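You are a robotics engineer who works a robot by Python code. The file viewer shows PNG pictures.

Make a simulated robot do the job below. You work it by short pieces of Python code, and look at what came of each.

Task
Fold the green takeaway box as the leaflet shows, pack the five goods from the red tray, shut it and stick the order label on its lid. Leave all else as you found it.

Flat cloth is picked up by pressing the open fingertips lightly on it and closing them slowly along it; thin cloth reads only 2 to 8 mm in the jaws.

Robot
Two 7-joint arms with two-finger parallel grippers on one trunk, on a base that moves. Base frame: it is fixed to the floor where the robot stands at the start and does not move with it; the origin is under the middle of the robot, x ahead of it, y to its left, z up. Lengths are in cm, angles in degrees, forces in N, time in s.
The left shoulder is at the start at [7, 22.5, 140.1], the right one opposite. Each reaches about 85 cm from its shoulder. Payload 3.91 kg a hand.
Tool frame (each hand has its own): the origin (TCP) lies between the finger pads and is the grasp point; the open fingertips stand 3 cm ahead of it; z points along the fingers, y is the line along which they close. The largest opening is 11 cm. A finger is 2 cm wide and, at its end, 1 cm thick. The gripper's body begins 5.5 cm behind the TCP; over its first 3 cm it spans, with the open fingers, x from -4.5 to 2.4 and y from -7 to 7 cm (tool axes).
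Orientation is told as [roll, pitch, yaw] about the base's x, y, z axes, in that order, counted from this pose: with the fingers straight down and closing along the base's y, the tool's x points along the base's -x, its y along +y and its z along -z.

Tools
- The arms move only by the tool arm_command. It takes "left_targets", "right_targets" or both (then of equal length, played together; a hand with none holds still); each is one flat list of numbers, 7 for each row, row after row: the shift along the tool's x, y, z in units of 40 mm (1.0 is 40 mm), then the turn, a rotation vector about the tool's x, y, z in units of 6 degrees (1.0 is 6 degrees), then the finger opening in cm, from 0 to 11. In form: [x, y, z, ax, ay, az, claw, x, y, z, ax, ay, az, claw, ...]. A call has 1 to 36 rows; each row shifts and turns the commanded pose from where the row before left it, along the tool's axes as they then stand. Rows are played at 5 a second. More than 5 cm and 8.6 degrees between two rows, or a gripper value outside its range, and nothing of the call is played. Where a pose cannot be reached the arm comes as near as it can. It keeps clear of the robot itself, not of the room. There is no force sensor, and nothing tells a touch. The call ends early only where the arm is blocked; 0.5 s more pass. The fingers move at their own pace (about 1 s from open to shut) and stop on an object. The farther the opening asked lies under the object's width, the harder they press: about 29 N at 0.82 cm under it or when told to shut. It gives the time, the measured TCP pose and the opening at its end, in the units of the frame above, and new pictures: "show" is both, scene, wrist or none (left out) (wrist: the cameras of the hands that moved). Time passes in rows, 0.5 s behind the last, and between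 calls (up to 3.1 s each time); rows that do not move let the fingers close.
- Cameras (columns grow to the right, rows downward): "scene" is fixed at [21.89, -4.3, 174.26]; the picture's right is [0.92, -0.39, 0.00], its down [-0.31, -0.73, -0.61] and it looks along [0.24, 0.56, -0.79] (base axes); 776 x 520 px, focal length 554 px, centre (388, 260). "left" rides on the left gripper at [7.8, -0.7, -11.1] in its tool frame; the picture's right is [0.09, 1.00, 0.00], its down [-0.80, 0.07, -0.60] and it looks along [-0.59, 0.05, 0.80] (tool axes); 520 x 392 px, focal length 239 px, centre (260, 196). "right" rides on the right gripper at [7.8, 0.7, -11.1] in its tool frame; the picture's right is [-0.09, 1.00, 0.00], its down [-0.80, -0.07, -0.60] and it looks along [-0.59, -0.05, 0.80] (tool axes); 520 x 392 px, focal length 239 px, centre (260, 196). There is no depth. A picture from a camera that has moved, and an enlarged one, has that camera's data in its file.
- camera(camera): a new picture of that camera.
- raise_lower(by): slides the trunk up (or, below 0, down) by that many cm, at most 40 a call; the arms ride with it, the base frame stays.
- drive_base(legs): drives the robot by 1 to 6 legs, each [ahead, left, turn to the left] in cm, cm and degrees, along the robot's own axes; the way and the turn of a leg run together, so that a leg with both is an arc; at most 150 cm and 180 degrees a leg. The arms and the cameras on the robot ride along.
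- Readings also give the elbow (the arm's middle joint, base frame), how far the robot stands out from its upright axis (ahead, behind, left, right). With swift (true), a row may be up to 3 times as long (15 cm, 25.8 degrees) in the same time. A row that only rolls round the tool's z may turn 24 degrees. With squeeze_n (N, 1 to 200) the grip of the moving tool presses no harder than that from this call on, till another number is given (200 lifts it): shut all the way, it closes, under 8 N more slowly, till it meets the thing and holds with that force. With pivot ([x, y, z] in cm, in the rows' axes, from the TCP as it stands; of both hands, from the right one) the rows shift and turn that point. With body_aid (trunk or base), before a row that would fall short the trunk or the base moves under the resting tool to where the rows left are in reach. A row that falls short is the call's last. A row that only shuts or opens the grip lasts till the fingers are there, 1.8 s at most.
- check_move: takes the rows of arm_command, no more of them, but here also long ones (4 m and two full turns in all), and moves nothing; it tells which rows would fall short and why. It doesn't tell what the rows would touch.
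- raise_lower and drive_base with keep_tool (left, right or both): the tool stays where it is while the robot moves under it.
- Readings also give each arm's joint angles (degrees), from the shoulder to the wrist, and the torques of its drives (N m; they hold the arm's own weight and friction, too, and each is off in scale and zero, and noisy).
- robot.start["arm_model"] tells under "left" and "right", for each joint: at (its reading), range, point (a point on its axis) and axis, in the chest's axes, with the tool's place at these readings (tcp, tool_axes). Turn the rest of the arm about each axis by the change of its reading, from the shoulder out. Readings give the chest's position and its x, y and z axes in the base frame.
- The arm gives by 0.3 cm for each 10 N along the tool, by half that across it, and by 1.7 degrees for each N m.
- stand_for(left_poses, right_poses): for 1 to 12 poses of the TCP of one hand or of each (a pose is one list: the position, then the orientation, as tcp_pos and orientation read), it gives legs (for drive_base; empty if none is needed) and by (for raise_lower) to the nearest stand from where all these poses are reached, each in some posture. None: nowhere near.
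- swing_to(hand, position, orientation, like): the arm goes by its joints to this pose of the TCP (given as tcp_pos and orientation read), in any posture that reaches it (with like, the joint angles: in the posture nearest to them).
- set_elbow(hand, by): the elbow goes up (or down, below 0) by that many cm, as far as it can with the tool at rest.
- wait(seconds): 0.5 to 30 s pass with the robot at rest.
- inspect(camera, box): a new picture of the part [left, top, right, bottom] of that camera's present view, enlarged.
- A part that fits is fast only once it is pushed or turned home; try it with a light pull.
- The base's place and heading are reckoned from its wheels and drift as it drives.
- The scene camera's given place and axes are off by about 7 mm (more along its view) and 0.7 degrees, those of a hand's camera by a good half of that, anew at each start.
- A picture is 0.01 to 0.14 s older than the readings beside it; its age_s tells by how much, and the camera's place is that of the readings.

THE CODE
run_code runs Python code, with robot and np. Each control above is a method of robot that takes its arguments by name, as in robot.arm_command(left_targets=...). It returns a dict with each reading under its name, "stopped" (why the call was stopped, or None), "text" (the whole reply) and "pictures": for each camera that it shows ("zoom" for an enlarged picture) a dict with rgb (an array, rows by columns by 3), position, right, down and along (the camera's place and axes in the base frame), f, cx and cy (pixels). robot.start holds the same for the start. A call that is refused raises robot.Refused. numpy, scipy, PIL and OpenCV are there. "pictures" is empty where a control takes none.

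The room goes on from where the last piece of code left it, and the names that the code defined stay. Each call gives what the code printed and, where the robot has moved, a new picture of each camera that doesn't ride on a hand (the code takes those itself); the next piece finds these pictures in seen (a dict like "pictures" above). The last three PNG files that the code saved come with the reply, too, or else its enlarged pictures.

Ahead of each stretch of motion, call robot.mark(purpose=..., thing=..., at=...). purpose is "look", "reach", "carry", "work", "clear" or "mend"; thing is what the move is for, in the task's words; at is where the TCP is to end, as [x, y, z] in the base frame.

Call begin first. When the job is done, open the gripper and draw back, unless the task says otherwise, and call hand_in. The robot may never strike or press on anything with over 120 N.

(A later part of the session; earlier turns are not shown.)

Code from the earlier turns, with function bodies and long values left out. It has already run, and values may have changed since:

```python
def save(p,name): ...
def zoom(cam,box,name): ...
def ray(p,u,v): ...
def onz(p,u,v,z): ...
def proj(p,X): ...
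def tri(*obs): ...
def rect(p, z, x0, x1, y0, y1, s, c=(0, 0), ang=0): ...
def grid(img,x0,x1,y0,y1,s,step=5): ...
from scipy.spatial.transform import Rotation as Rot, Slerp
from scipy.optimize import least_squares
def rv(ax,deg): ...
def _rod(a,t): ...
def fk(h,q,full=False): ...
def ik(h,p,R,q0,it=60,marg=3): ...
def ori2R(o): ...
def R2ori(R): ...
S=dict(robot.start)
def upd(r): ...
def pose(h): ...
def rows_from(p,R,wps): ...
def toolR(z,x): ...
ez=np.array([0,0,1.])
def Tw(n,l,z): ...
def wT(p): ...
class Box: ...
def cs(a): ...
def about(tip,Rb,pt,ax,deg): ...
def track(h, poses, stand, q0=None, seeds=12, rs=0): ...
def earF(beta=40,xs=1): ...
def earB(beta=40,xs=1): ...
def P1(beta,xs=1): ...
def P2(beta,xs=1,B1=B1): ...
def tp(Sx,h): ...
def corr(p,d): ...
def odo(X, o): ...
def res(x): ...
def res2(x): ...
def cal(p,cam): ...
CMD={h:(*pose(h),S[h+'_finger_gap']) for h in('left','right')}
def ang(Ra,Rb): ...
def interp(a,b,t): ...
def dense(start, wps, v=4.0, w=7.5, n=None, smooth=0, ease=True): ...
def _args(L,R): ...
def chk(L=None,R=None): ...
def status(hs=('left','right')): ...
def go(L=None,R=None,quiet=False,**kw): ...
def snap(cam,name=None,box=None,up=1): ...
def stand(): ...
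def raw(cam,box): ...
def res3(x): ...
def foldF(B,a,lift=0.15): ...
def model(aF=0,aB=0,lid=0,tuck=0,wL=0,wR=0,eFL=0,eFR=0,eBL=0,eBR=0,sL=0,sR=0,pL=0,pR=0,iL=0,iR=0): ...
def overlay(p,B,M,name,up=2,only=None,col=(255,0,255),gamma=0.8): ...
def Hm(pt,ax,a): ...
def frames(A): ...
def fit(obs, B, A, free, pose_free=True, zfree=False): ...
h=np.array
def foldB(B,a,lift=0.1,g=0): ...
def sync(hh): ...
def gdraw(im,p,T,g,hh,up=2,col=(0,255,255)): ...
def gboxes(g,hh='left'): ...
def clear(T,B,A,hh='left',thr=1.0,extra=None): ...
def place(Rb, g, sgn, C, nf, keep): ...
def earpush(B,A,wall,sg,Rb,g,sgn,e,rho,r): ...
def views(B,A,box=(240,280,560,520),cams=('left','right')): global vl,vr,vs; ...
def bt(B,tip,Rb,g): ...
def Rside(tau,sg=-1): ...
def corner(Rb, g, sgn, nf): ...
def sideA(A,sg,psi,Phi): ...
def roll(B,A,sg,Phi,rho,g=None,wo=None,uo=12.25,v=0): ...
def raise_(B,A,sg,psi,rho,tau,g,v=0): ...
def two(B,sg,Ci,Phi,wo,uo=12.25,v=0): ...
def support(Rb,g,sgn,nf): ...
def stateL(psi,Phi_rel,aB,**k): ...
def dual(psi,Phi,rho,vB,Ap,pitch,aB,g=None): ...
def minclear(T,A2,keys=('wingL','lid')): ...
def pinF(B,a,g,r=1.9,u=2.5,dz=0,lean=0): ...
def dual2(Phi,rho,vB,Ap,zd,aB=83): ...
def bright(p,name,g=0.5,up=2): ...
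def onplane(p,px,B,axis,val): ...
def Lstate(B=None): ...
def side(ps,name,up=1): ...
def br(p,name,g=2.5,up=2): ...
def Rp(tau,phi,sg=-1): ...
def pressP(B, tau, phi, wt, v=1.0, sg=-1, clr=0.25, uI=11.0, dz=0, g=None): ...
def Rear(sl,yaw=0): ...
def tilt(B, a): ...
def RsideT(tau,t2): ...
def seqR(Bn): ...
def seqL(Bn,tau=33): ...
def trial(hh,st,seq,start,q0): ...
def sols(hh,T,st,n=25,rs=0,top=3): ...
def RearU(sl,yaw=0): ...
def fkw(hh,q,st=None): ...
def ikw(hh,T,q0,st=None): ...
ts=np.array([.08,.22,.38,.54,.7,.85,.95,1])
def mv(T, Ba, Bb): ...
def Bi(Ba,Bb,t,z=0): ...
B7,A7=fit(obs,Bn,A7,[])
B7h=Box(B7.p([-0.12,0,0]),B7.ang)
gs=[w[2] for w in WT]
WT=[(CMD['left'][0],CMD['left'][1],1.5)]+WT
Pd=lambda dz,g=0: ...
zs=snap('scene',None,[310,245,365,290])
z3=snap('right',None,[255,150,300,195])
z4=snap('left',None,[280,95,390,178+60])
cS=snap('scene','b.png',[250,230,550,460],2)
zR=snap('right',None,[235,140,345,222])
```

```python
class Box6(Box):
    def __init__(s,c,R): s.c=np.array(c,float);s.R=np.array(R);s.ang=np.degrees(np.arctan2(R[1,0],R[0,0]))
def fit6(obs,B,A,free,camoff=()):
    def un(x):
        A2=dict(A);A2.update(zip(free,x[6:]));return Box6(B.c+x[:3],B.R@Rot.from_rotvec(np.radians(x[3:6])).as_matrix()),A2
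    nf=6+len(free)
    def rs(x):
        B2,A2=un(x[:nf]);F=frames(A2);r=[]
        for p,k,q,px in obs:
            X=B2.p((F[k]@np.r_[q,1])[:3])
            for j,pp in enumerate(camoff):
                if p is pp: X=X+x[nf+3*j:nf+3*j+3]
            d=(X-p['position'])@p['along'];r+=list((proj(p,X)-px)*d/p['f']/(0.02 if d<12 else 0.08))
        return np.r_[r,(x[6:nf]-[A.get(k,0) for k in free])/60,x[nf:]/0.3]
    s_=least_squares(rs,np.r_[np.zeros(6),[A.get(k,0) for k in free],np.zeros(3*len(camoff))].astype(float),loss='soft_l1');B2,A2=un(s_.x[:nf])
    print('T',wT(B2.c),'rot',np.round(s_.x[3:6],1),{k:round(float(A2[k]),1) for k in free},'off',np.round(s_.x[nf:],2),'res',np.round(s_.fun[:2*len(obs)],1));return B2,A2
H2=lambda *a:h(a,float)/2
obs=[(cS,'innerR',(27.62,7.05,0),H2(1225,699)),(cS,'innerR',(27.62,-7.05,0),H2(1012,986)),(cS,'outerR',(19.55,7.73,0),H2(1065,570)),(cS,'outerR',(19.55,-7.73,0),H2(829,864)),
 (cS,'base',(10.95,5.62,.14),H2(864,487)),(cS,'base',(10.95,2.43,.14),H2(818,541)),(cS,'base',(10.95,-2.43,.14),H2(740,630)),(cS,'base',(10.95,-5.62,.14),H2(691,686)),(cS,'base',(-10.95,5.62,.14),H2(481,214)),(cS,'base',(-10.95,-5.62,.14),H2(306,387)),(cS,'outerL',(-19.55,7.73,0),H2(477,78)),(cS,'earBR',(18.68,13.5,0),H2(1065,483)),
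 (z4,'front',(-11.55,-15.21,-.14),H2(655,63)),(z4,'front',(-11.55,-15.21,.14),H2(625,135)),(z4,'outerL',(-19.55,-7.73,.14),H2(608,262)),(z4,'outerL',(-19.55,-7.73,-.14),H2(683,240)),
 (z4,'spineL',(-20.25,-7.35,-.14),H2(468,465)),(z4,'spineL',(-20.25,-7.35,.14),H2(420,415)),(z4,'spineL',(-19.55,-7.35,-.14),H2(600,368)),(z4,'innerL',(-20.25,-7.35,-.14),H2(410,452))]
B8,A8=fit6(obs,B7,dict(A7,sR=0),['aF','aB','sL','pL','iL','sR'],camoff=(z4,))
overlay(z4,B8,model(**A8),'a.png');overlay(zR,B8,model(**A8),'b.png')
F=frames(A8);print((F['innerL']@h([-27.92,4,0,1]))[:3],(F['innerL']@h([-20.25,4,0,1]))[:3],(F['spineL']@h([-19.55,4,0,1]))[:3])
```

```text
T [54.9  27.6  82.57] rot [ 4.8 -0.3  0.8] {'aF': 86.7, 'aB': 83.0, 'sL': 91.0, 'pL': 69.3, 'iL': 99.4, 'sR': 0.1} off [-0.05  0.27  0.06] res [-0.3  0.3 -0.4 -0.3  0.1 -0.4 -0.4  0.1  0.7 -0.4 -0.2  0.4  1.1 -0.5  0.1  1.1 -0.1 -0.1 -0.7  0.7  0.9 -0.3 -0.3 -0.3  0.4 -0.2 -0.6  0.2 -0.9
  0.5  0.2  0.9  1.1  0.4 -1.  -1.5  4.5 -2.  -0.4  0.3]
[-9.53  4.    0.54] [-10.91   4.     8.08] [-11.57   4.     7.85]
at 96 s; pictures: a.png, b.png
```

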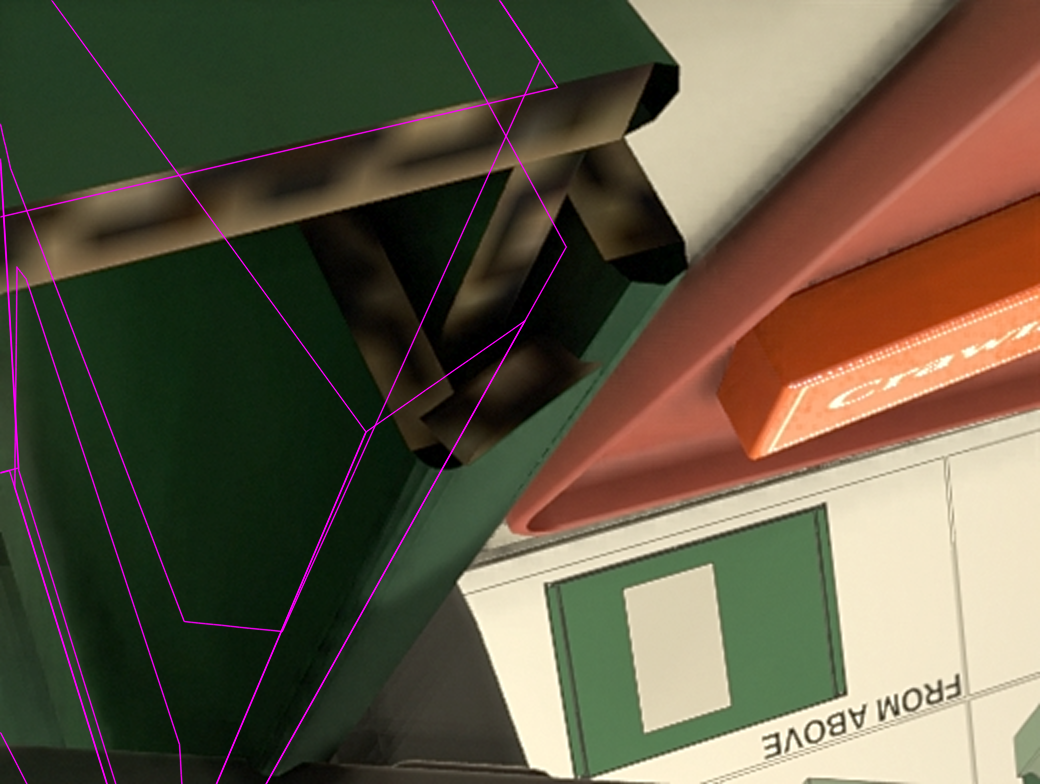

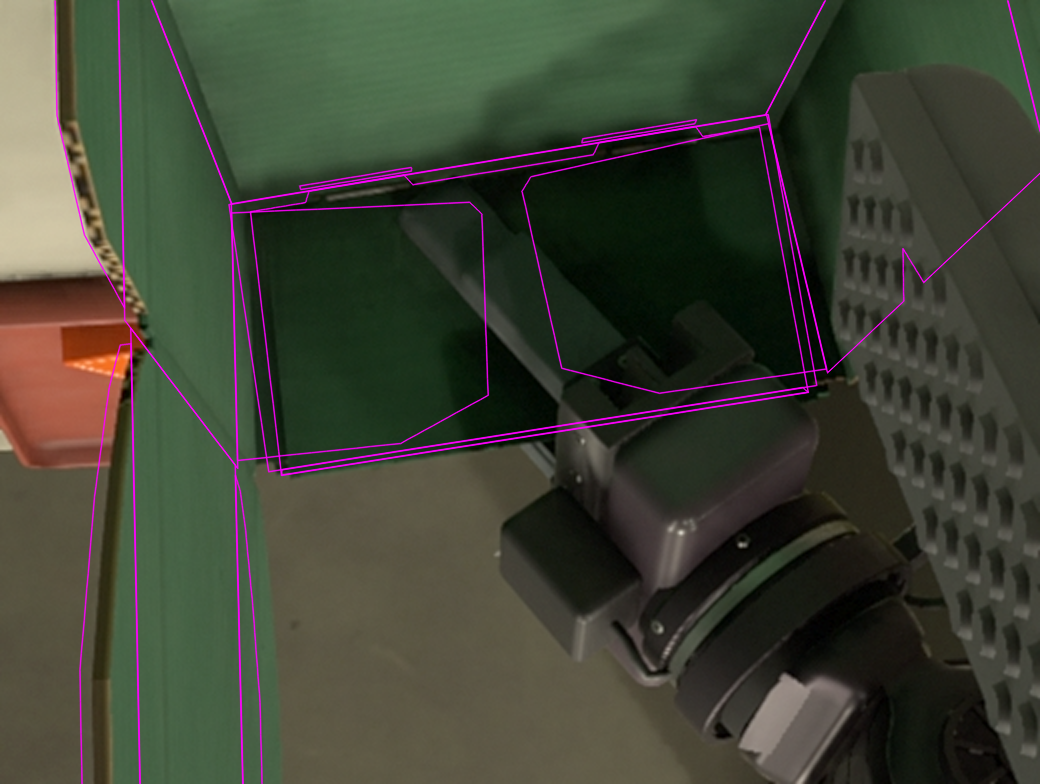

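```python
def Pd(dz,g=0,dv=0,du=0):
    T=pressP(B7h,35,20,1.5,dz=-dz,g=g)[0];return (T[0]+B7h.d([du,dv,0]),T[1],T[2])
robot.mark(purpose='work',thing='left inner wall of the green box: press its top down so that the tabs drop into the slots',at=Pd(2.1,0,.3)[0].tolist())
go([Pd(1.55,0,.15),Pd(1.85,0,.3),Pd(2.1,0,.3)],squeeze_n=5);print(Lstate(B7h))
z5=snap('left',None,[280,95,390,178+60]);br(z5,'a.png',4,2)
zR=snap('right',None,[242,140,328,205]);br(zR,'b.png',3,2)
zs=snap('scene',None,[310,245,365,290]);br(zs,'c.png',3,1.5)
```

```text
t 97.3
left T [55.24 39.12 86.58] err(tool) [-1.1   0.73 -1.12] 1.2 gap 3.08 q [ 22.  19. -36.  62.  -2. -40.  14.] tau [-3.32, 3.22, -1.92, -3.37, -1.65, -0.83, 0.31]
[-12.58   1.54   2.13]
at 98 s; pictures: scene, a.png, b.png, c.png
```

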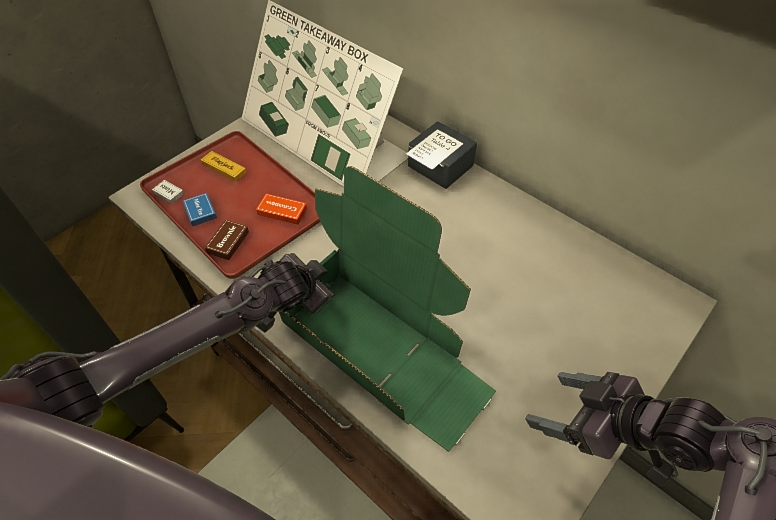

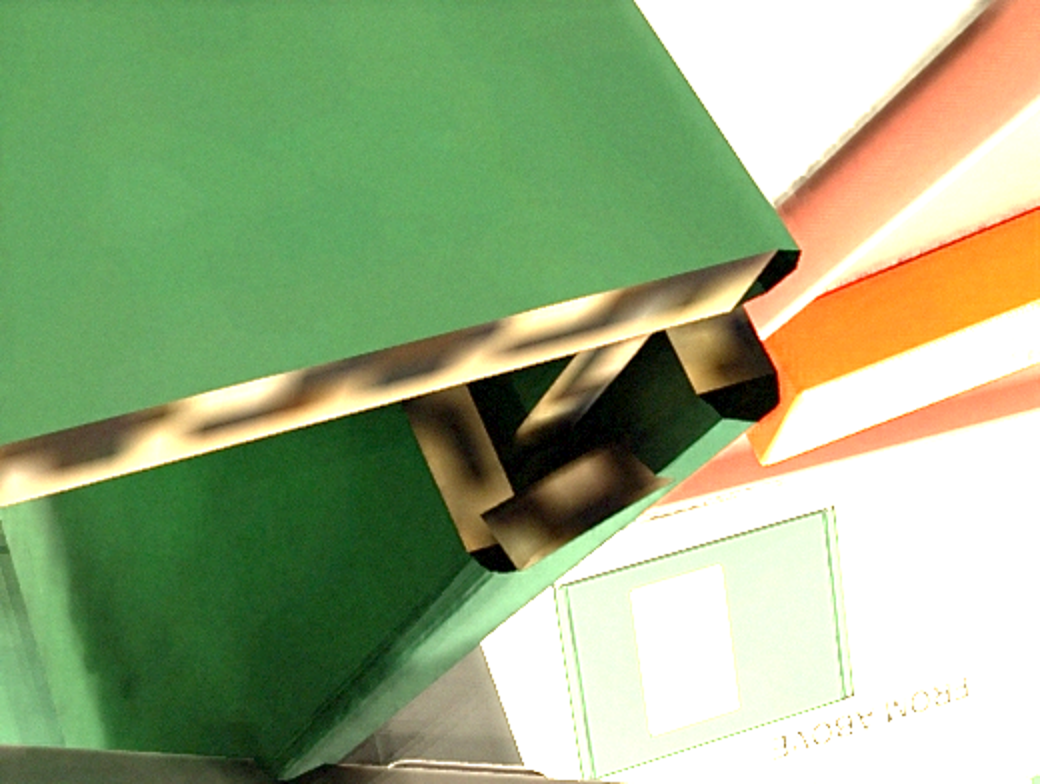

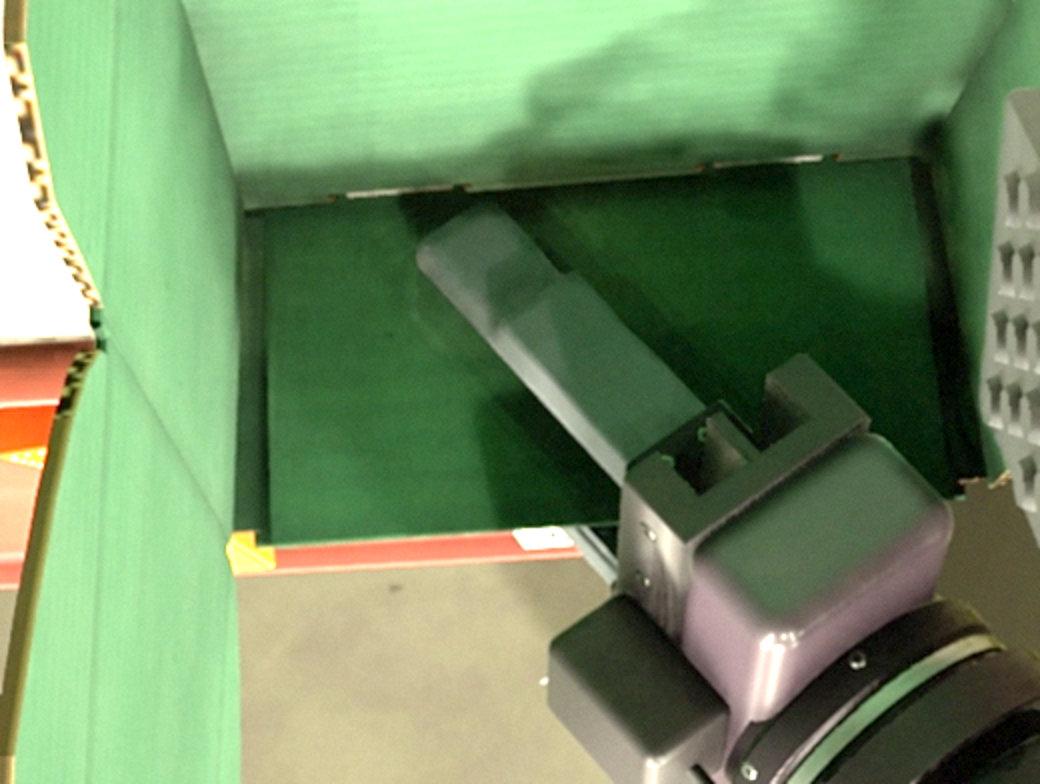

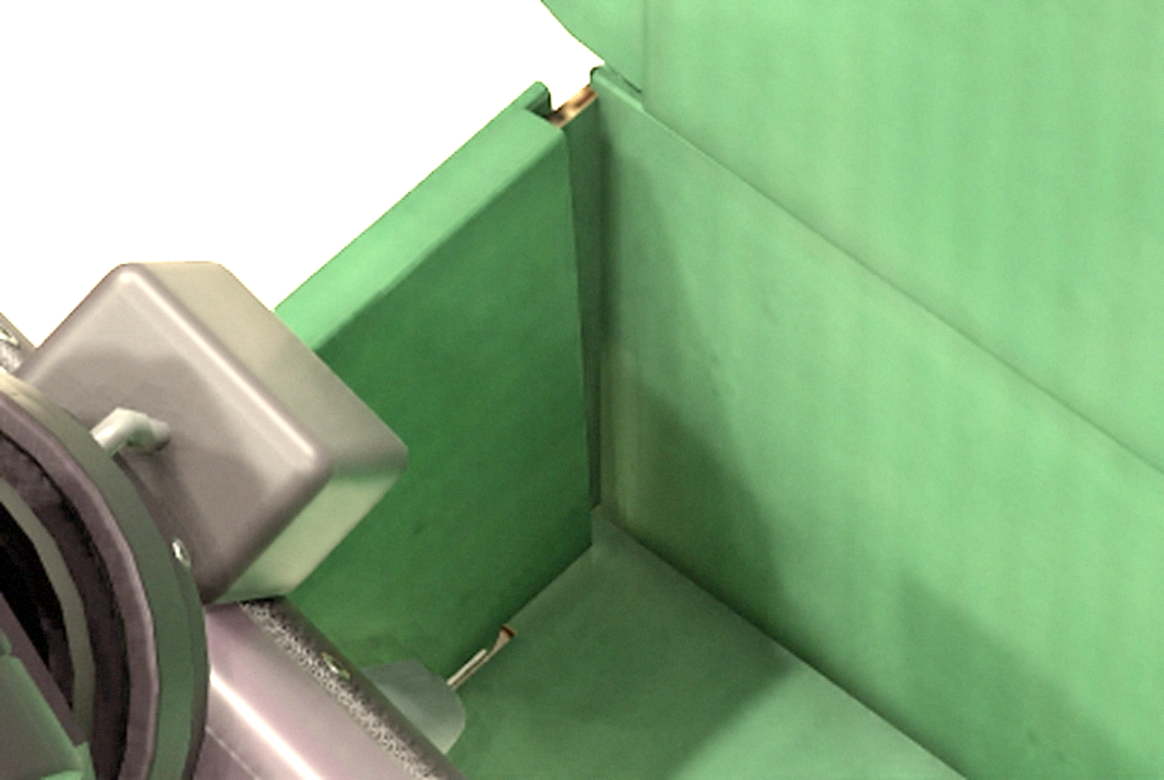

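```python
go([Pd(2.4,0,.3,.1),Pd(2.7,0,.25,.2),Pd(2.9,0,.2,.25)]);print(Lstate(B7h))
z6=snap('left',None,[280,95,390,178+60]);br(z6,'a.png',4,2)
zR=snap('right',None,[242,140,328,205]);br(zR,'b.png',3,2)
zs=snap('scene',None,[310,245,365,290]);br(zs,'c.png',3,1.5)
```

```text
t 98.6
left T [55.3  39.09 86.35] err(tool) [-1.48  1.14 -1.42] 1.4 gap 3.16 q [ 22.  18. -36.  61.  -2. -40.  13.] tau [-7.75, -0.75, -5.16, -5.42, -3.43, -0.98, 0.36]
[-12.56   1.58   1.9 ]
at 99 s; pictures: scene, a.png, b.png, c.png
```

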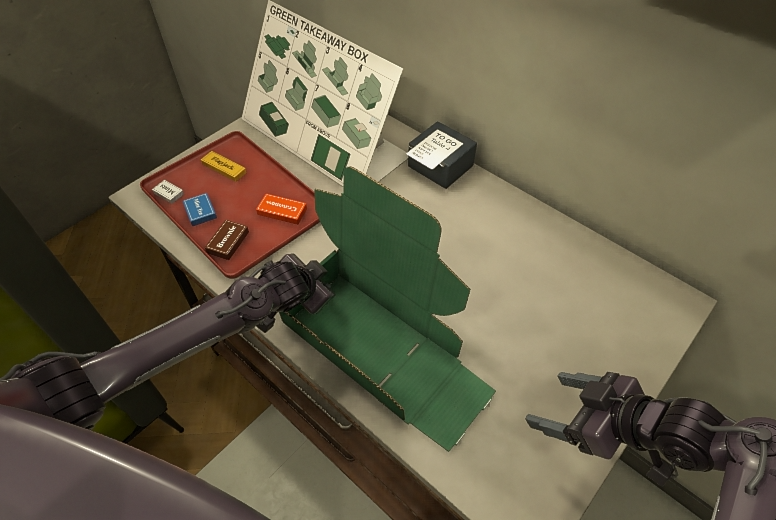

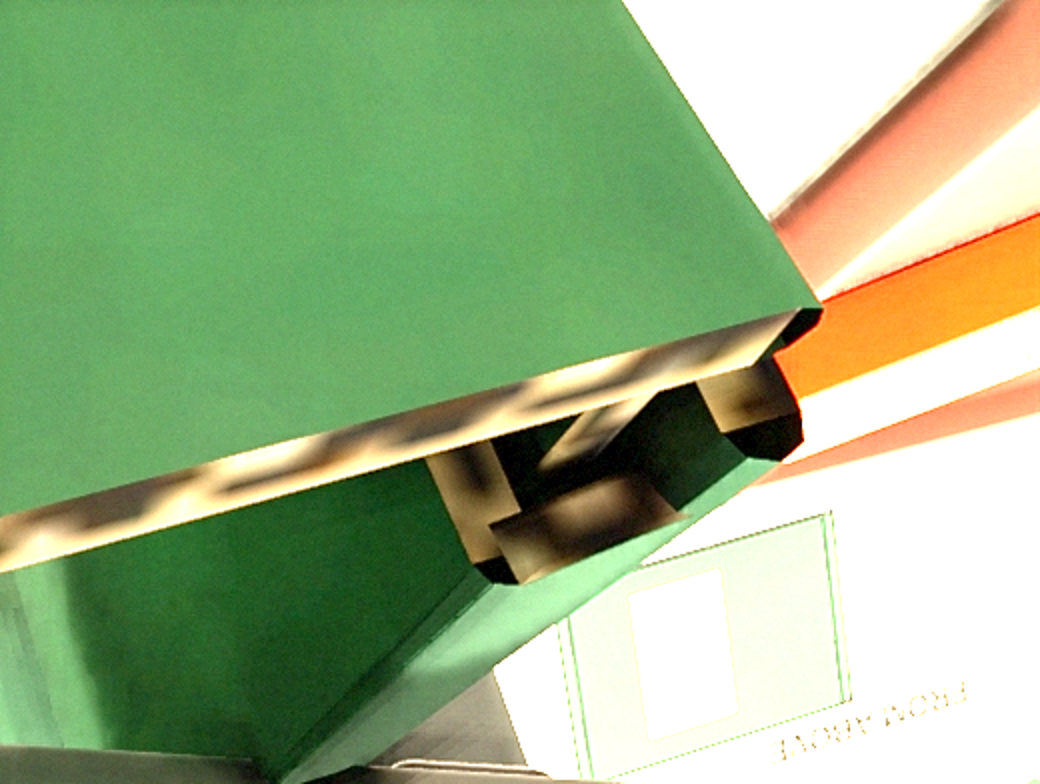

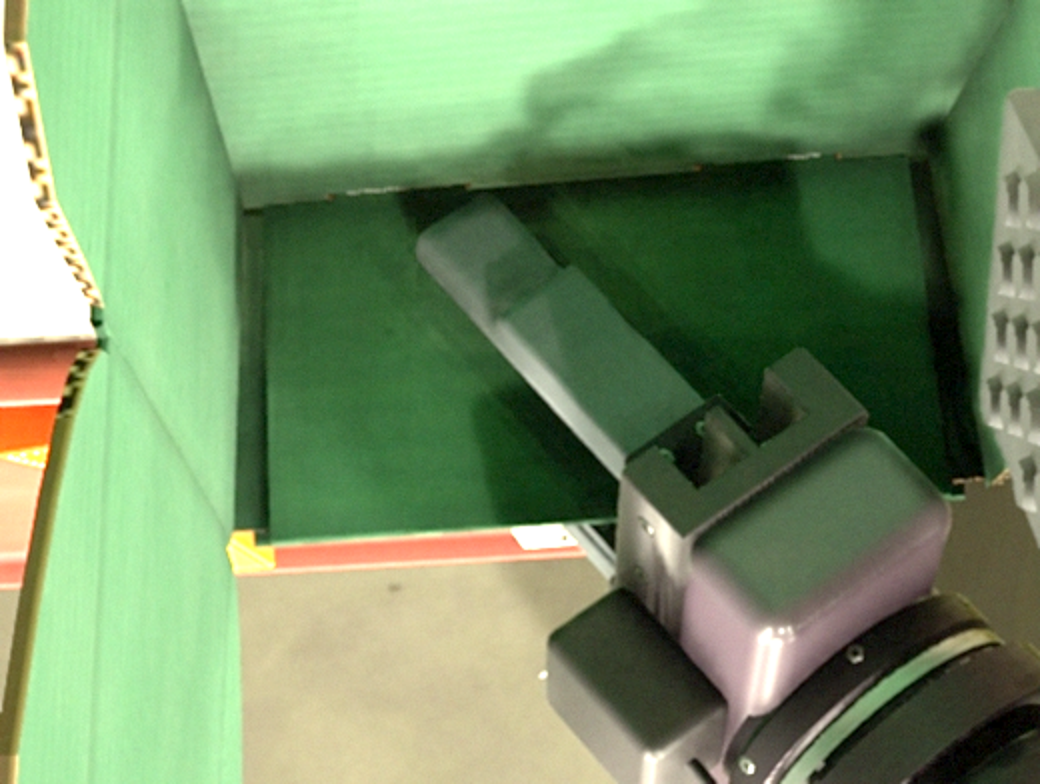

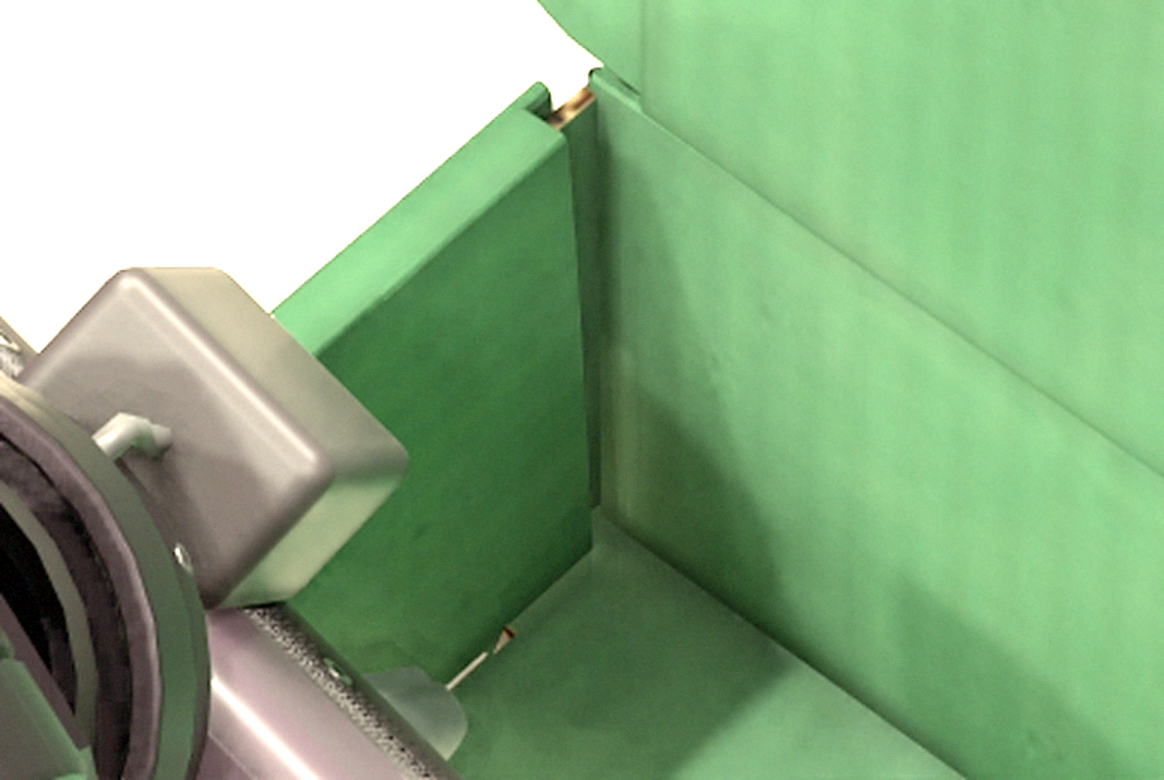

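```python
pm,Rm=pose('left');gm=S['left_finger_gap']
kk=B7h.inv(pm+Rm@h([0.9,-gm/2,3]));yaw=np.degrees(np.arctan2(*(B7h.R.T@Rm)[[1,0],1]*-1));print(kk,yaw)
cS=snap('scene','c.png',[250,230,550,460],2)
```

```text
[-11.25   0.83   0.89] 0.05140620112672852
at 99 s; pictures: c.png
```

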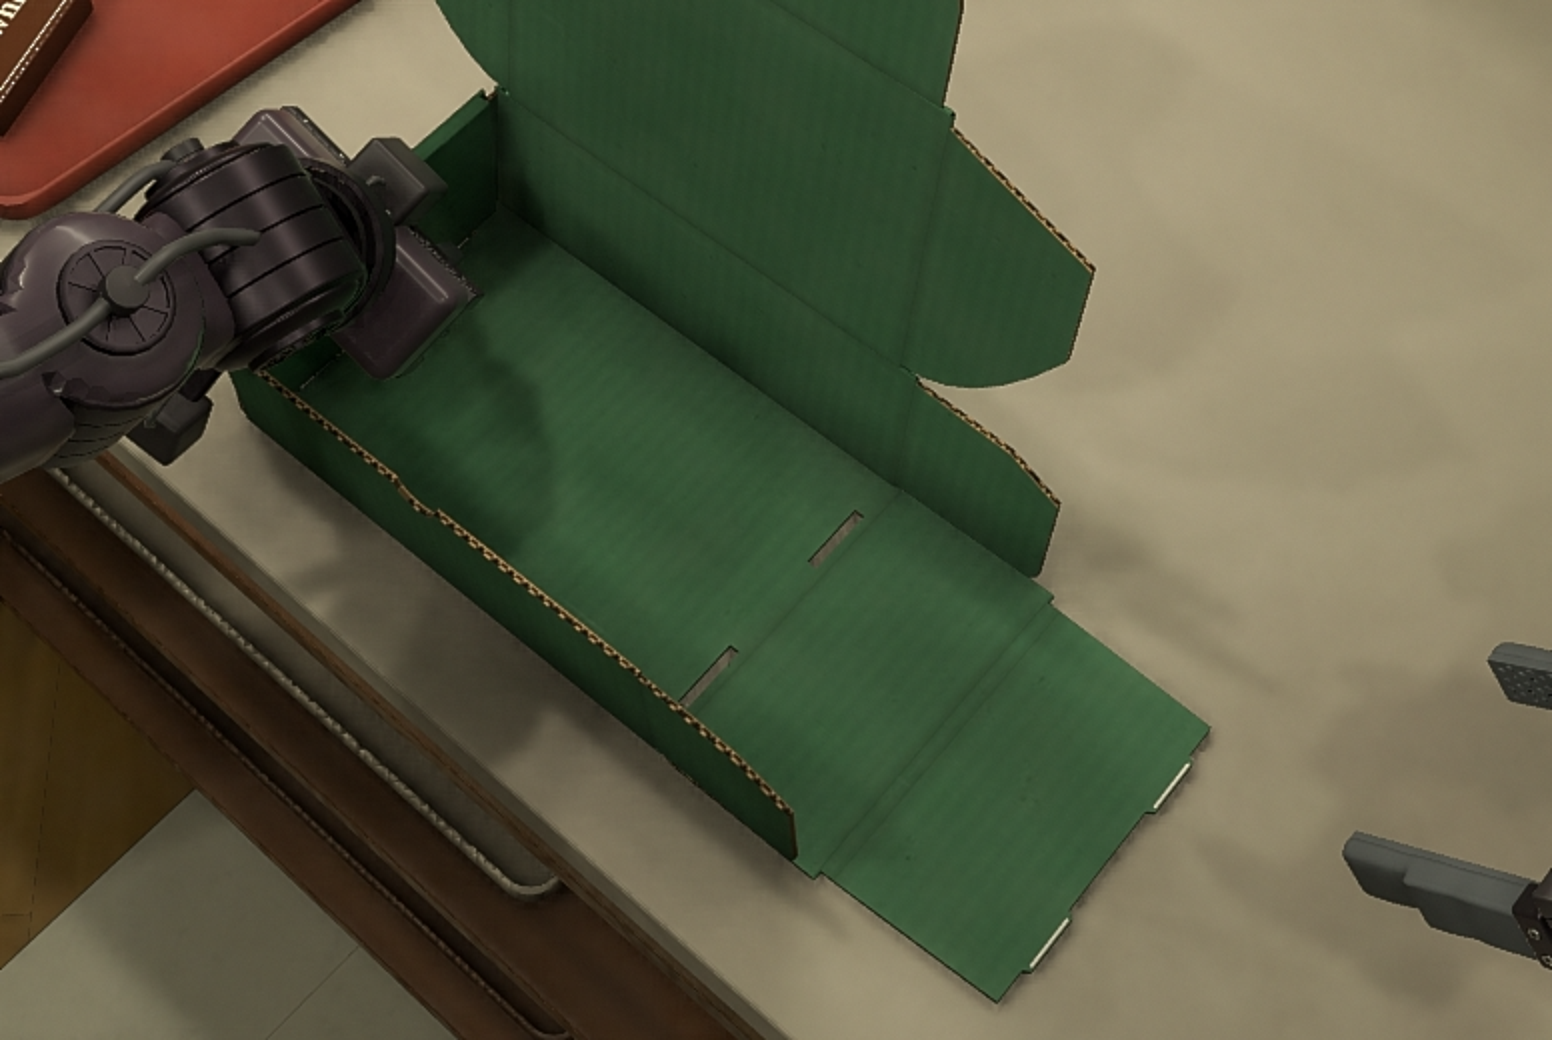

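```python
obs=[(cS,'innerR',(27.62,7.05,0),H2(1210,728)),(cS,'innerR',(27.62,-7.05,0),H2(998,1001)),(cS,'outerR',(19.55,7.73,0),H2(1053,597)),(cS,'outerR',(19.55,-7.73,0),H2(815,878)),
 (cS,'base',(10.95,5.62,.14),H2(854,511)),(cS,'base',(10.95,2.43,.14),H2(808,562)),(cS,'base',(10.95,-2.43,.14),H2(729,646)),(cS,'outerL',(-19.55,7.73,0),H2(484,92)),(cS,'earBR',(18.68,13.5,0),H2(1058,504)),(cS,'earFR',(18.68,-13.5,0),H2(792,812))]
B8,A8=fit(obs,B7,dict(A7),['aF','aB']);print(B8.inv(B7h.p(kk)))
B8h=Box(B8.p([B8.inv(B7h.p(kk))[0]+11.0,0,0]),B8.ang)
Tm=(pm+ez*0.7,Rm,4.4);Tg=bt(B8h,[-11.3,1.2,2.7],Rp(33,0),3.4)
W=[Pd(3.15,0,.2,.3),Pd(3.4,0,.2,.3)]
W2=[interp(W[-1],(pm,Rm,0),.5),(pm,Rm,4.4),Tm]+dense(Tm,[Tg],n=4)
print([clear(w,B8h,A8,'left',0.3) for w in W2[2:]])
if chk(W+W2):
    go(W);z7=snap('left',None,[280,95,390,178+60]);br(z7,'a.png',4,2)
    robot.mark(purpose='work',thing='left inner wall of the green box: let go to see that the tabs hold',at=Tg[0].tolist())
    go(W2,squeeze_n=200)
    zR=snap('right',None,[242,140,328,205]);br(zR,'b.png',3,2);a=snap('left');br(a,'c.png',2,2)
```

```text
T [54.24 27.56 82.1 ] ang-TA -88.67 {'aF': 84.7, 'aB': 83.5} res cm [ 0.    0.   -0.03  0.06 -0.01 -0.01 -0.01  0.02  0.06 -0.05 -0.03  0.01  0.08 -0.04 -0.11 -0.06  0.02  0.02  0.02  0.01]
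[-11.04   2.23   0.89]
[{'spineL/rail': 0.3, 'innerL/rail': 0.3}, {}, {}, {}, {}]
check 9 rows: every row is in reach
t 99.3
left T [55.3  39.04 86.34] err(tool) [-1.73  1.31 -1.81] 1.5 gap 3.17 q [ 23.  18. -37.  60.  -2. -40.  13.] tau [-9.51, -2.48, -6.67, -7.68, -4.0, -0.98, 0.34]
t 101.8
left T [53.47 38.97 87.3 ] err(tool) [ 0.07  0.08 -0.02] 0.5 gap 3.4 q [ 18.  18. -17.  64. -29. -38.  25.] tau [10.01, 3.68, 4.74, 5.89, 0.31, 0.26, -0.03]
at 102 s; pictures: scene, a.png, b.png, c.png
```

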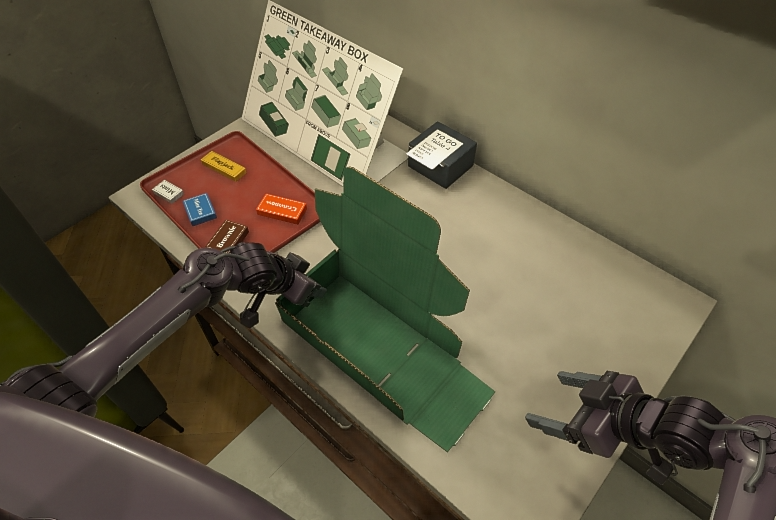

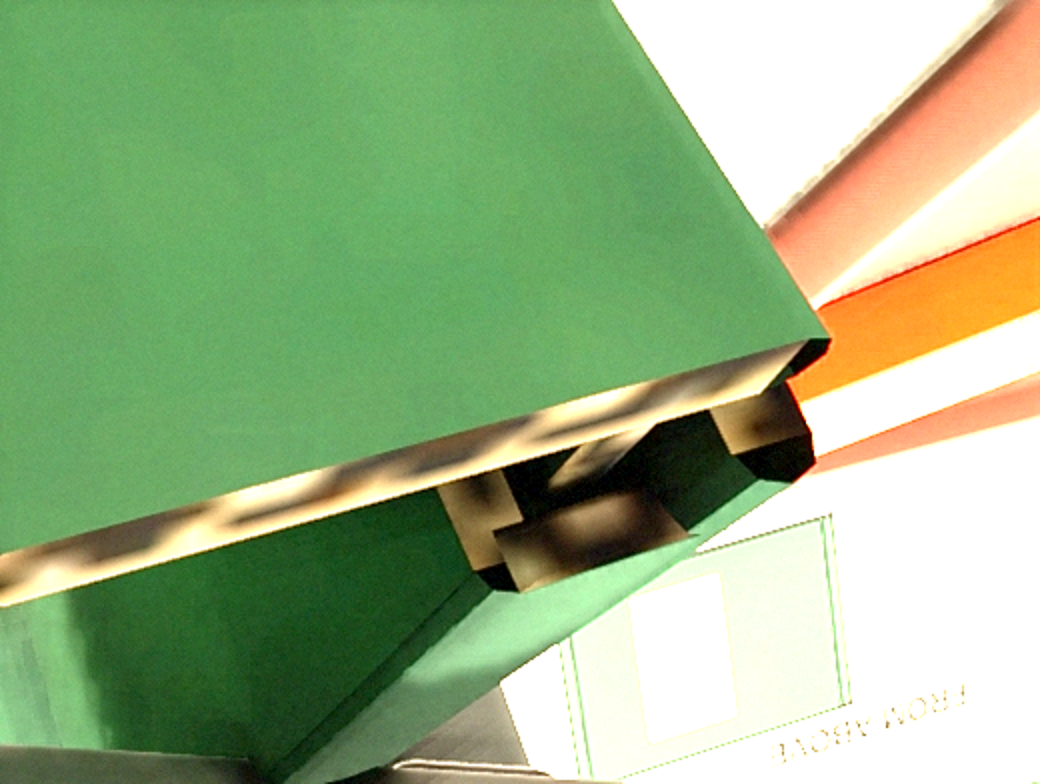

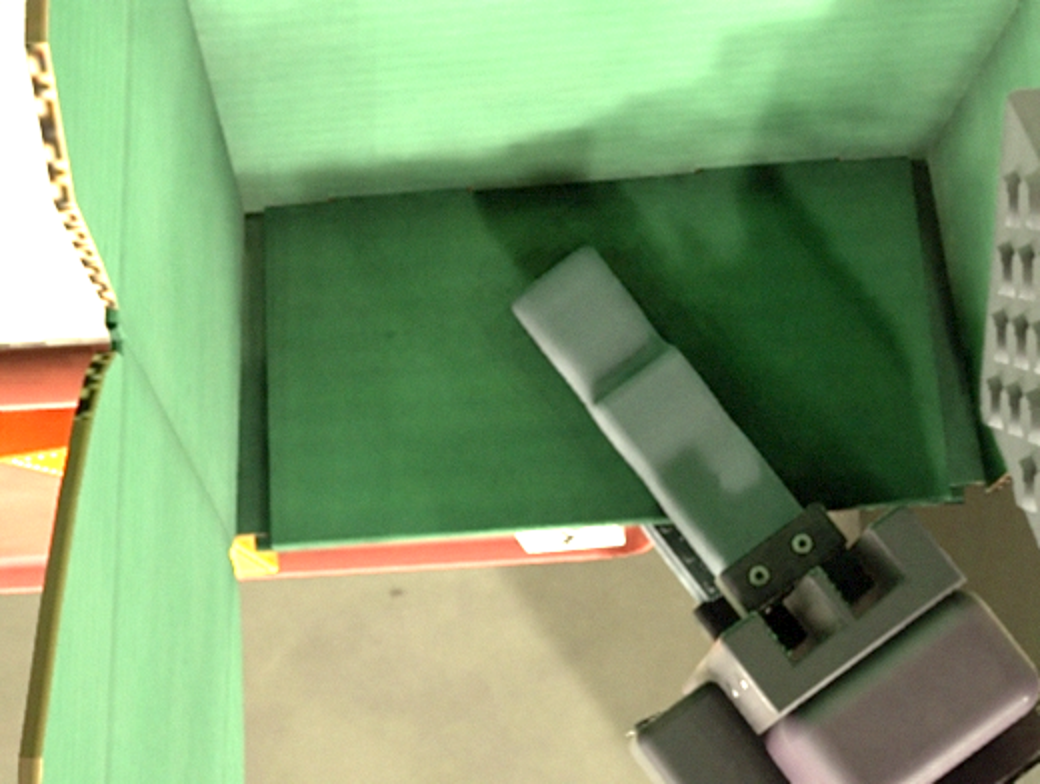

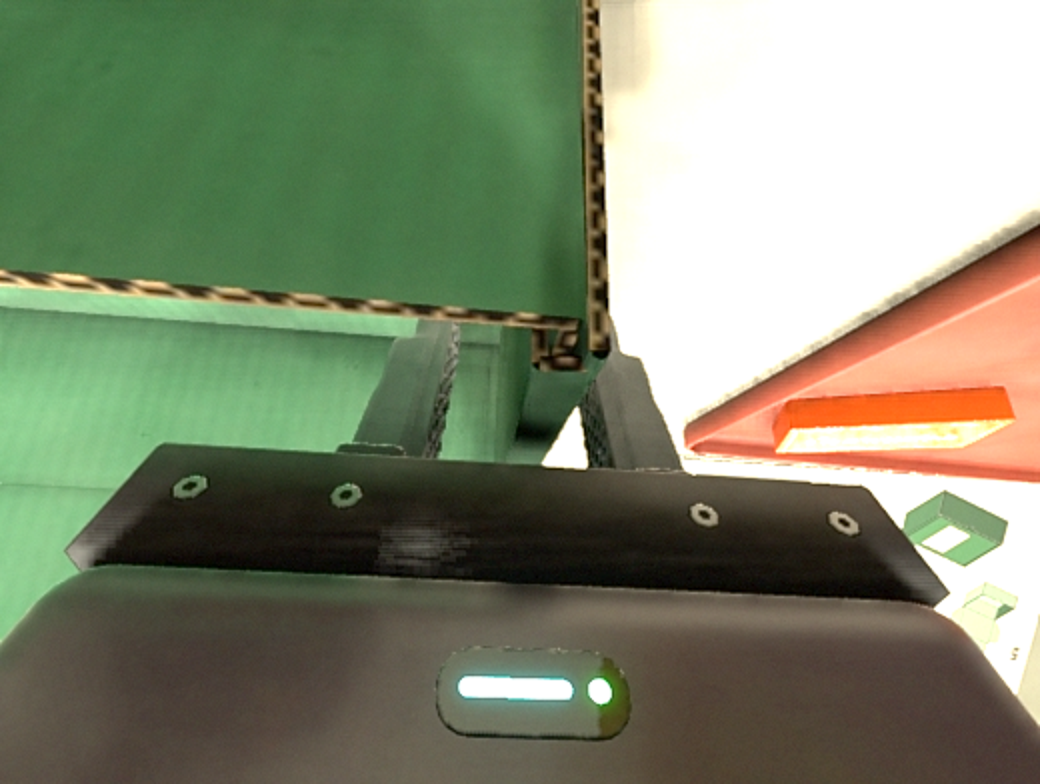

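```python
cS=snap('scene',None,[250,230,550,460]);overlay(cS,B8,model(**A8),'c.png')
RE=Rear(50)
def earP(sv,e,c,g,w=4.6,B=B8):
    # sv=-1 front ear, +1 back; c: |v| of the touching corner; returns tip centre
    lean=np.radians(90-(A8['aF'] if sv<0 else A8['aB']));hv=7.65+(w+0.8)*np.sin(lean)
    u=11.55+(hv-c)/np.tan(np.radians(e))+0.14/np.sin(np.radians(e))+0.64
    vc=sv*(c-(g/2 if e<=90 else g/2+0.9));return [u,vc,w]
PF=[([22,-6.9,6.0],5),([15.8,-6.8,4.6],5),(earP(-1,25,6.6,5),5),(earP(-1,55,5.0,5),5),(earP(-1,89,3.9,5),5),(earP(-1,115,4.8,5),5),(earP(-1,139,4.9,5),5)]
PM=[([14.8,-1.3,4.8],5),([20.0,1.5,5.4],5),([20.8,7.0,5.4],5)]
PB=[([15.8,7.1,4.6],5),(earP(1,25,6.7,5),5),(earP(1,55,5.0,6.5),6.5),(earP(1,89,4.0,7.8),7.8),(earP(1,115,4.9,7.9),7.9),(earP(1,139,4.9,7.9),7.9)]
eF=[0,0,25,55,89,115,139,70,70,70,70,70,70,89,115,139];eB=[0]*11+[25,55,89,115,139]
for (t_,g_),e1,e2 in zip(PF+PM+PB,eF,eB): print(np.round(t_,1),g_,clear(bt(B8,t_,RE,g_),B8,dict(A8,eFR=e1,eBR=e2),'right',0.8))
mk=lambda P_:[bt(B8,t_,RE,g_) for t_,g_ in P_]
W1=dense(CMD['right'],mk(PF[:2]),v=3.5,smooth=1)+dense(mk(PF)[1],mk(PF[2:]),v=2.0,ease=False)
W1b=dense(W1[-1],mk(PM),v=3.2,smooth=1)
W2=dense(W1b[-1],mk(PB[:1]),v=2.7,ease=False)+dense(mk(PB)[0],mk(PB[1:]),v=2.0,ease=False)
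print(len(W1),len(W1b),len(W2));chk(None,W1+W1b+W2)
```

```text
[22.  -6.9  6. ] 5 {}
[15.8 -6.8  4.6] 5 {}
[15.8 -4.1  4.6] 5 {'earFR/tip+': 0.1, 'earFR/fin+': 0.6}
[14.6 -2.5  4.6] 5 {'earFR/tip+': 0.1}
[12.4 -1.4  4.6] 5 {'earFR/tip+': 0.0}
[10.8 -1.4  4.6] 5 {'earFR/tip+': 0.0}
[ 8.7 -1.5  4.6] 5 {'earFR/tip+': 0.0}
[14.8 -1.3  4.8] 5 {}
[20.   1.5  5.4] 5 {}
[20.8  7.   5.4] 5 {}
[15.8  7.1  4.6] 5 {}
[15.9  4.2  4.6] 5 {'earBR/tip-': 0.0, 'earBR/fin-': 0.6}
[14.6  1.8  4.6] 6.5 {'earBR/tip-': 0.1, 'earFR/tip+': -0.0}
[12.4  0.1  4.6] 7.8 {'earBR/tip-': 0.1, 'earFR/tip+': 0.0}
[10.8  0.   4.6] 7.9 {'earBR/tip-': 0.1, 'earFR/tip+': 0.0}
[8.5 0.  4.6] 7.9 {'earBR/tip-': 0.1, 'earFR/tip+': 0.0}
15 7 9
check 31 rows: every row is in reach
at 102 s; pictures: scene, c.png
```

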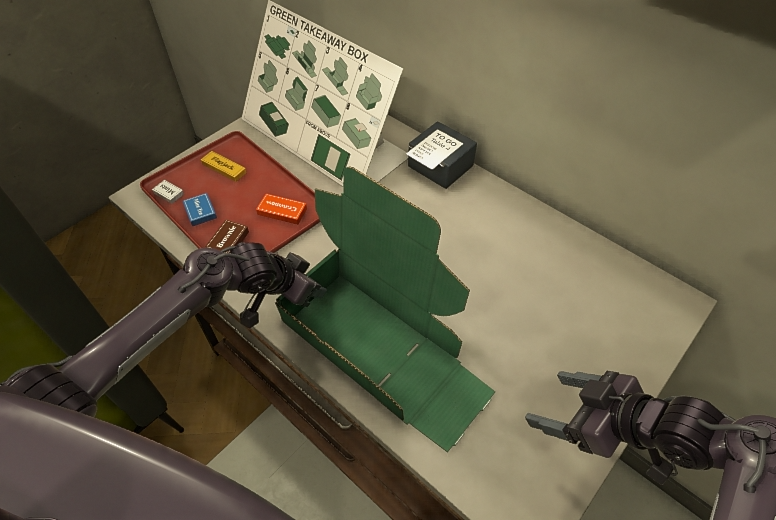

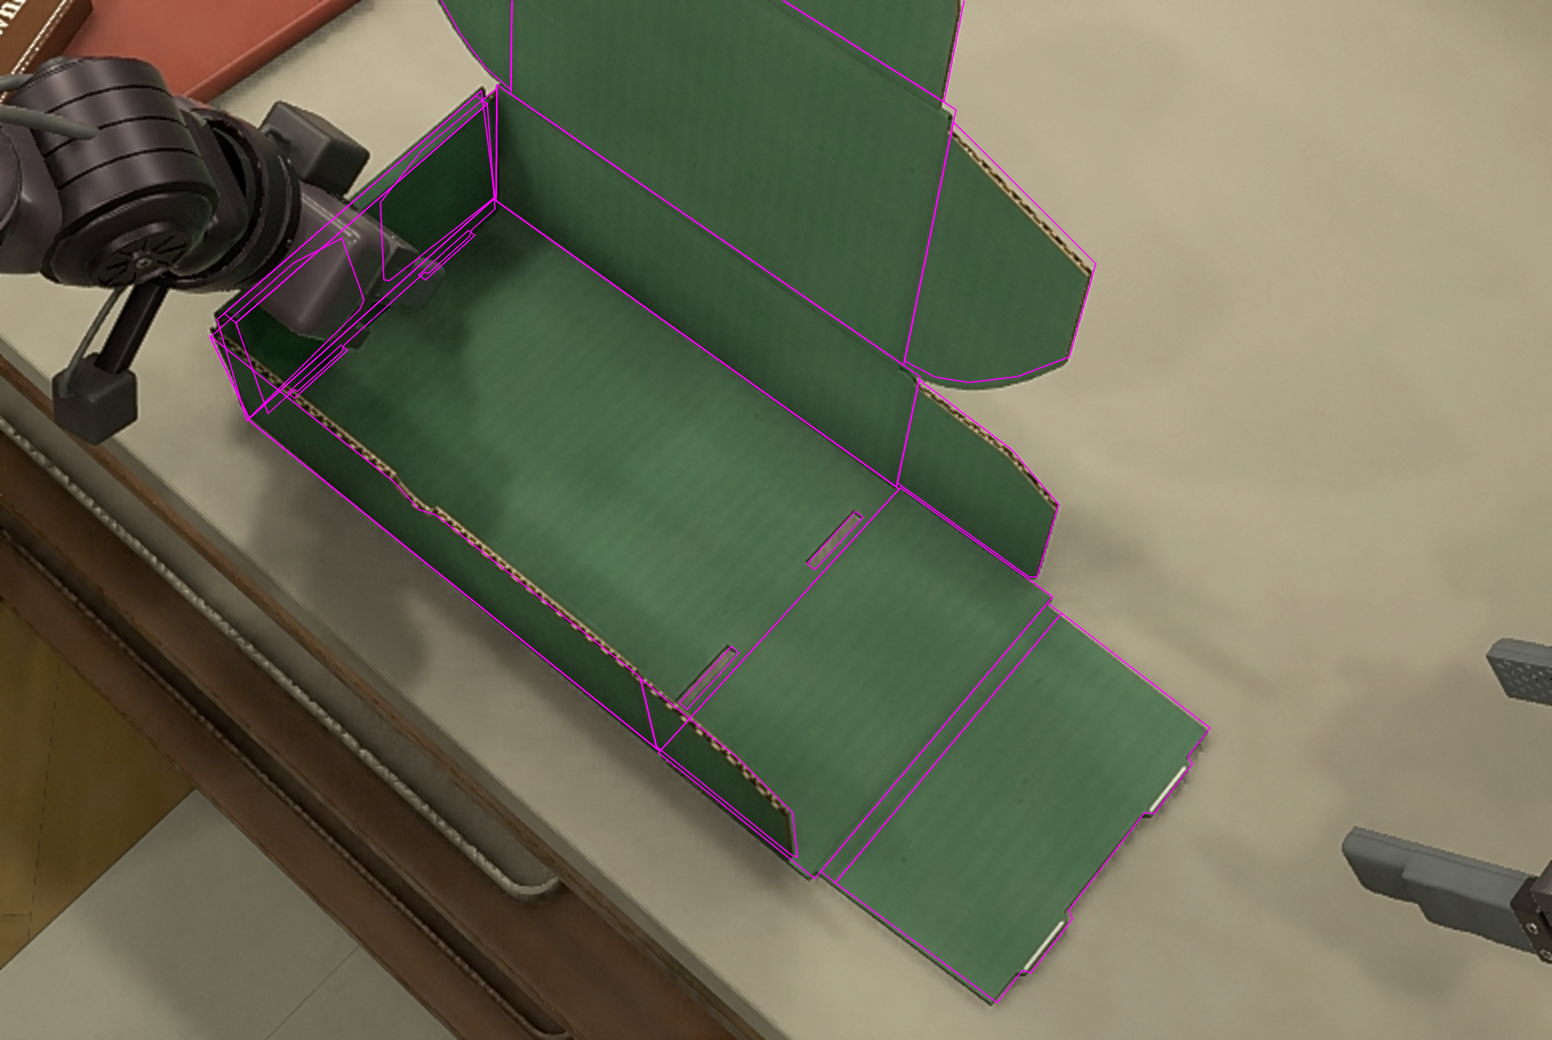

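```python
Lg=bt(B8h,[-11.42,1.2,2.7],Rp(33,0),0.4)
WR=W1+W1b;WL=[Lg]*len(WR)
robot.mark(purpose='work',thing='front right ear of the green box: fold it in',at=W1[-1][0].tolist())
go(WL,WR)
cS=snap('scene','c.png',[250,230,550,460],2);b=snap('right');br(b,'b.png',1.6,2)
```

```text
t 107.2
left T [53.42 39.18 87.18] err(tool) [0.17 0.17 0.05] 0.4 gap 0.92 q [ 18.  18. -16.  64. -30. -38.  25.] tau [9.79, 4.55, 4.54, 5.8, 0.24, 0.28, -0.04]
right T [61.81  4.73 89.37] err(tool) [-0.01 -0.04  0.11] 0.4 gap 5.0 q [ 29.  19. -18.  46. -64.  -9.  -7.] tau [22.22, 1.6, 3.43, 10.42, -0.11, 0.96, 0.04]
at 107 s; pictures: scene, c.png, b.png
```

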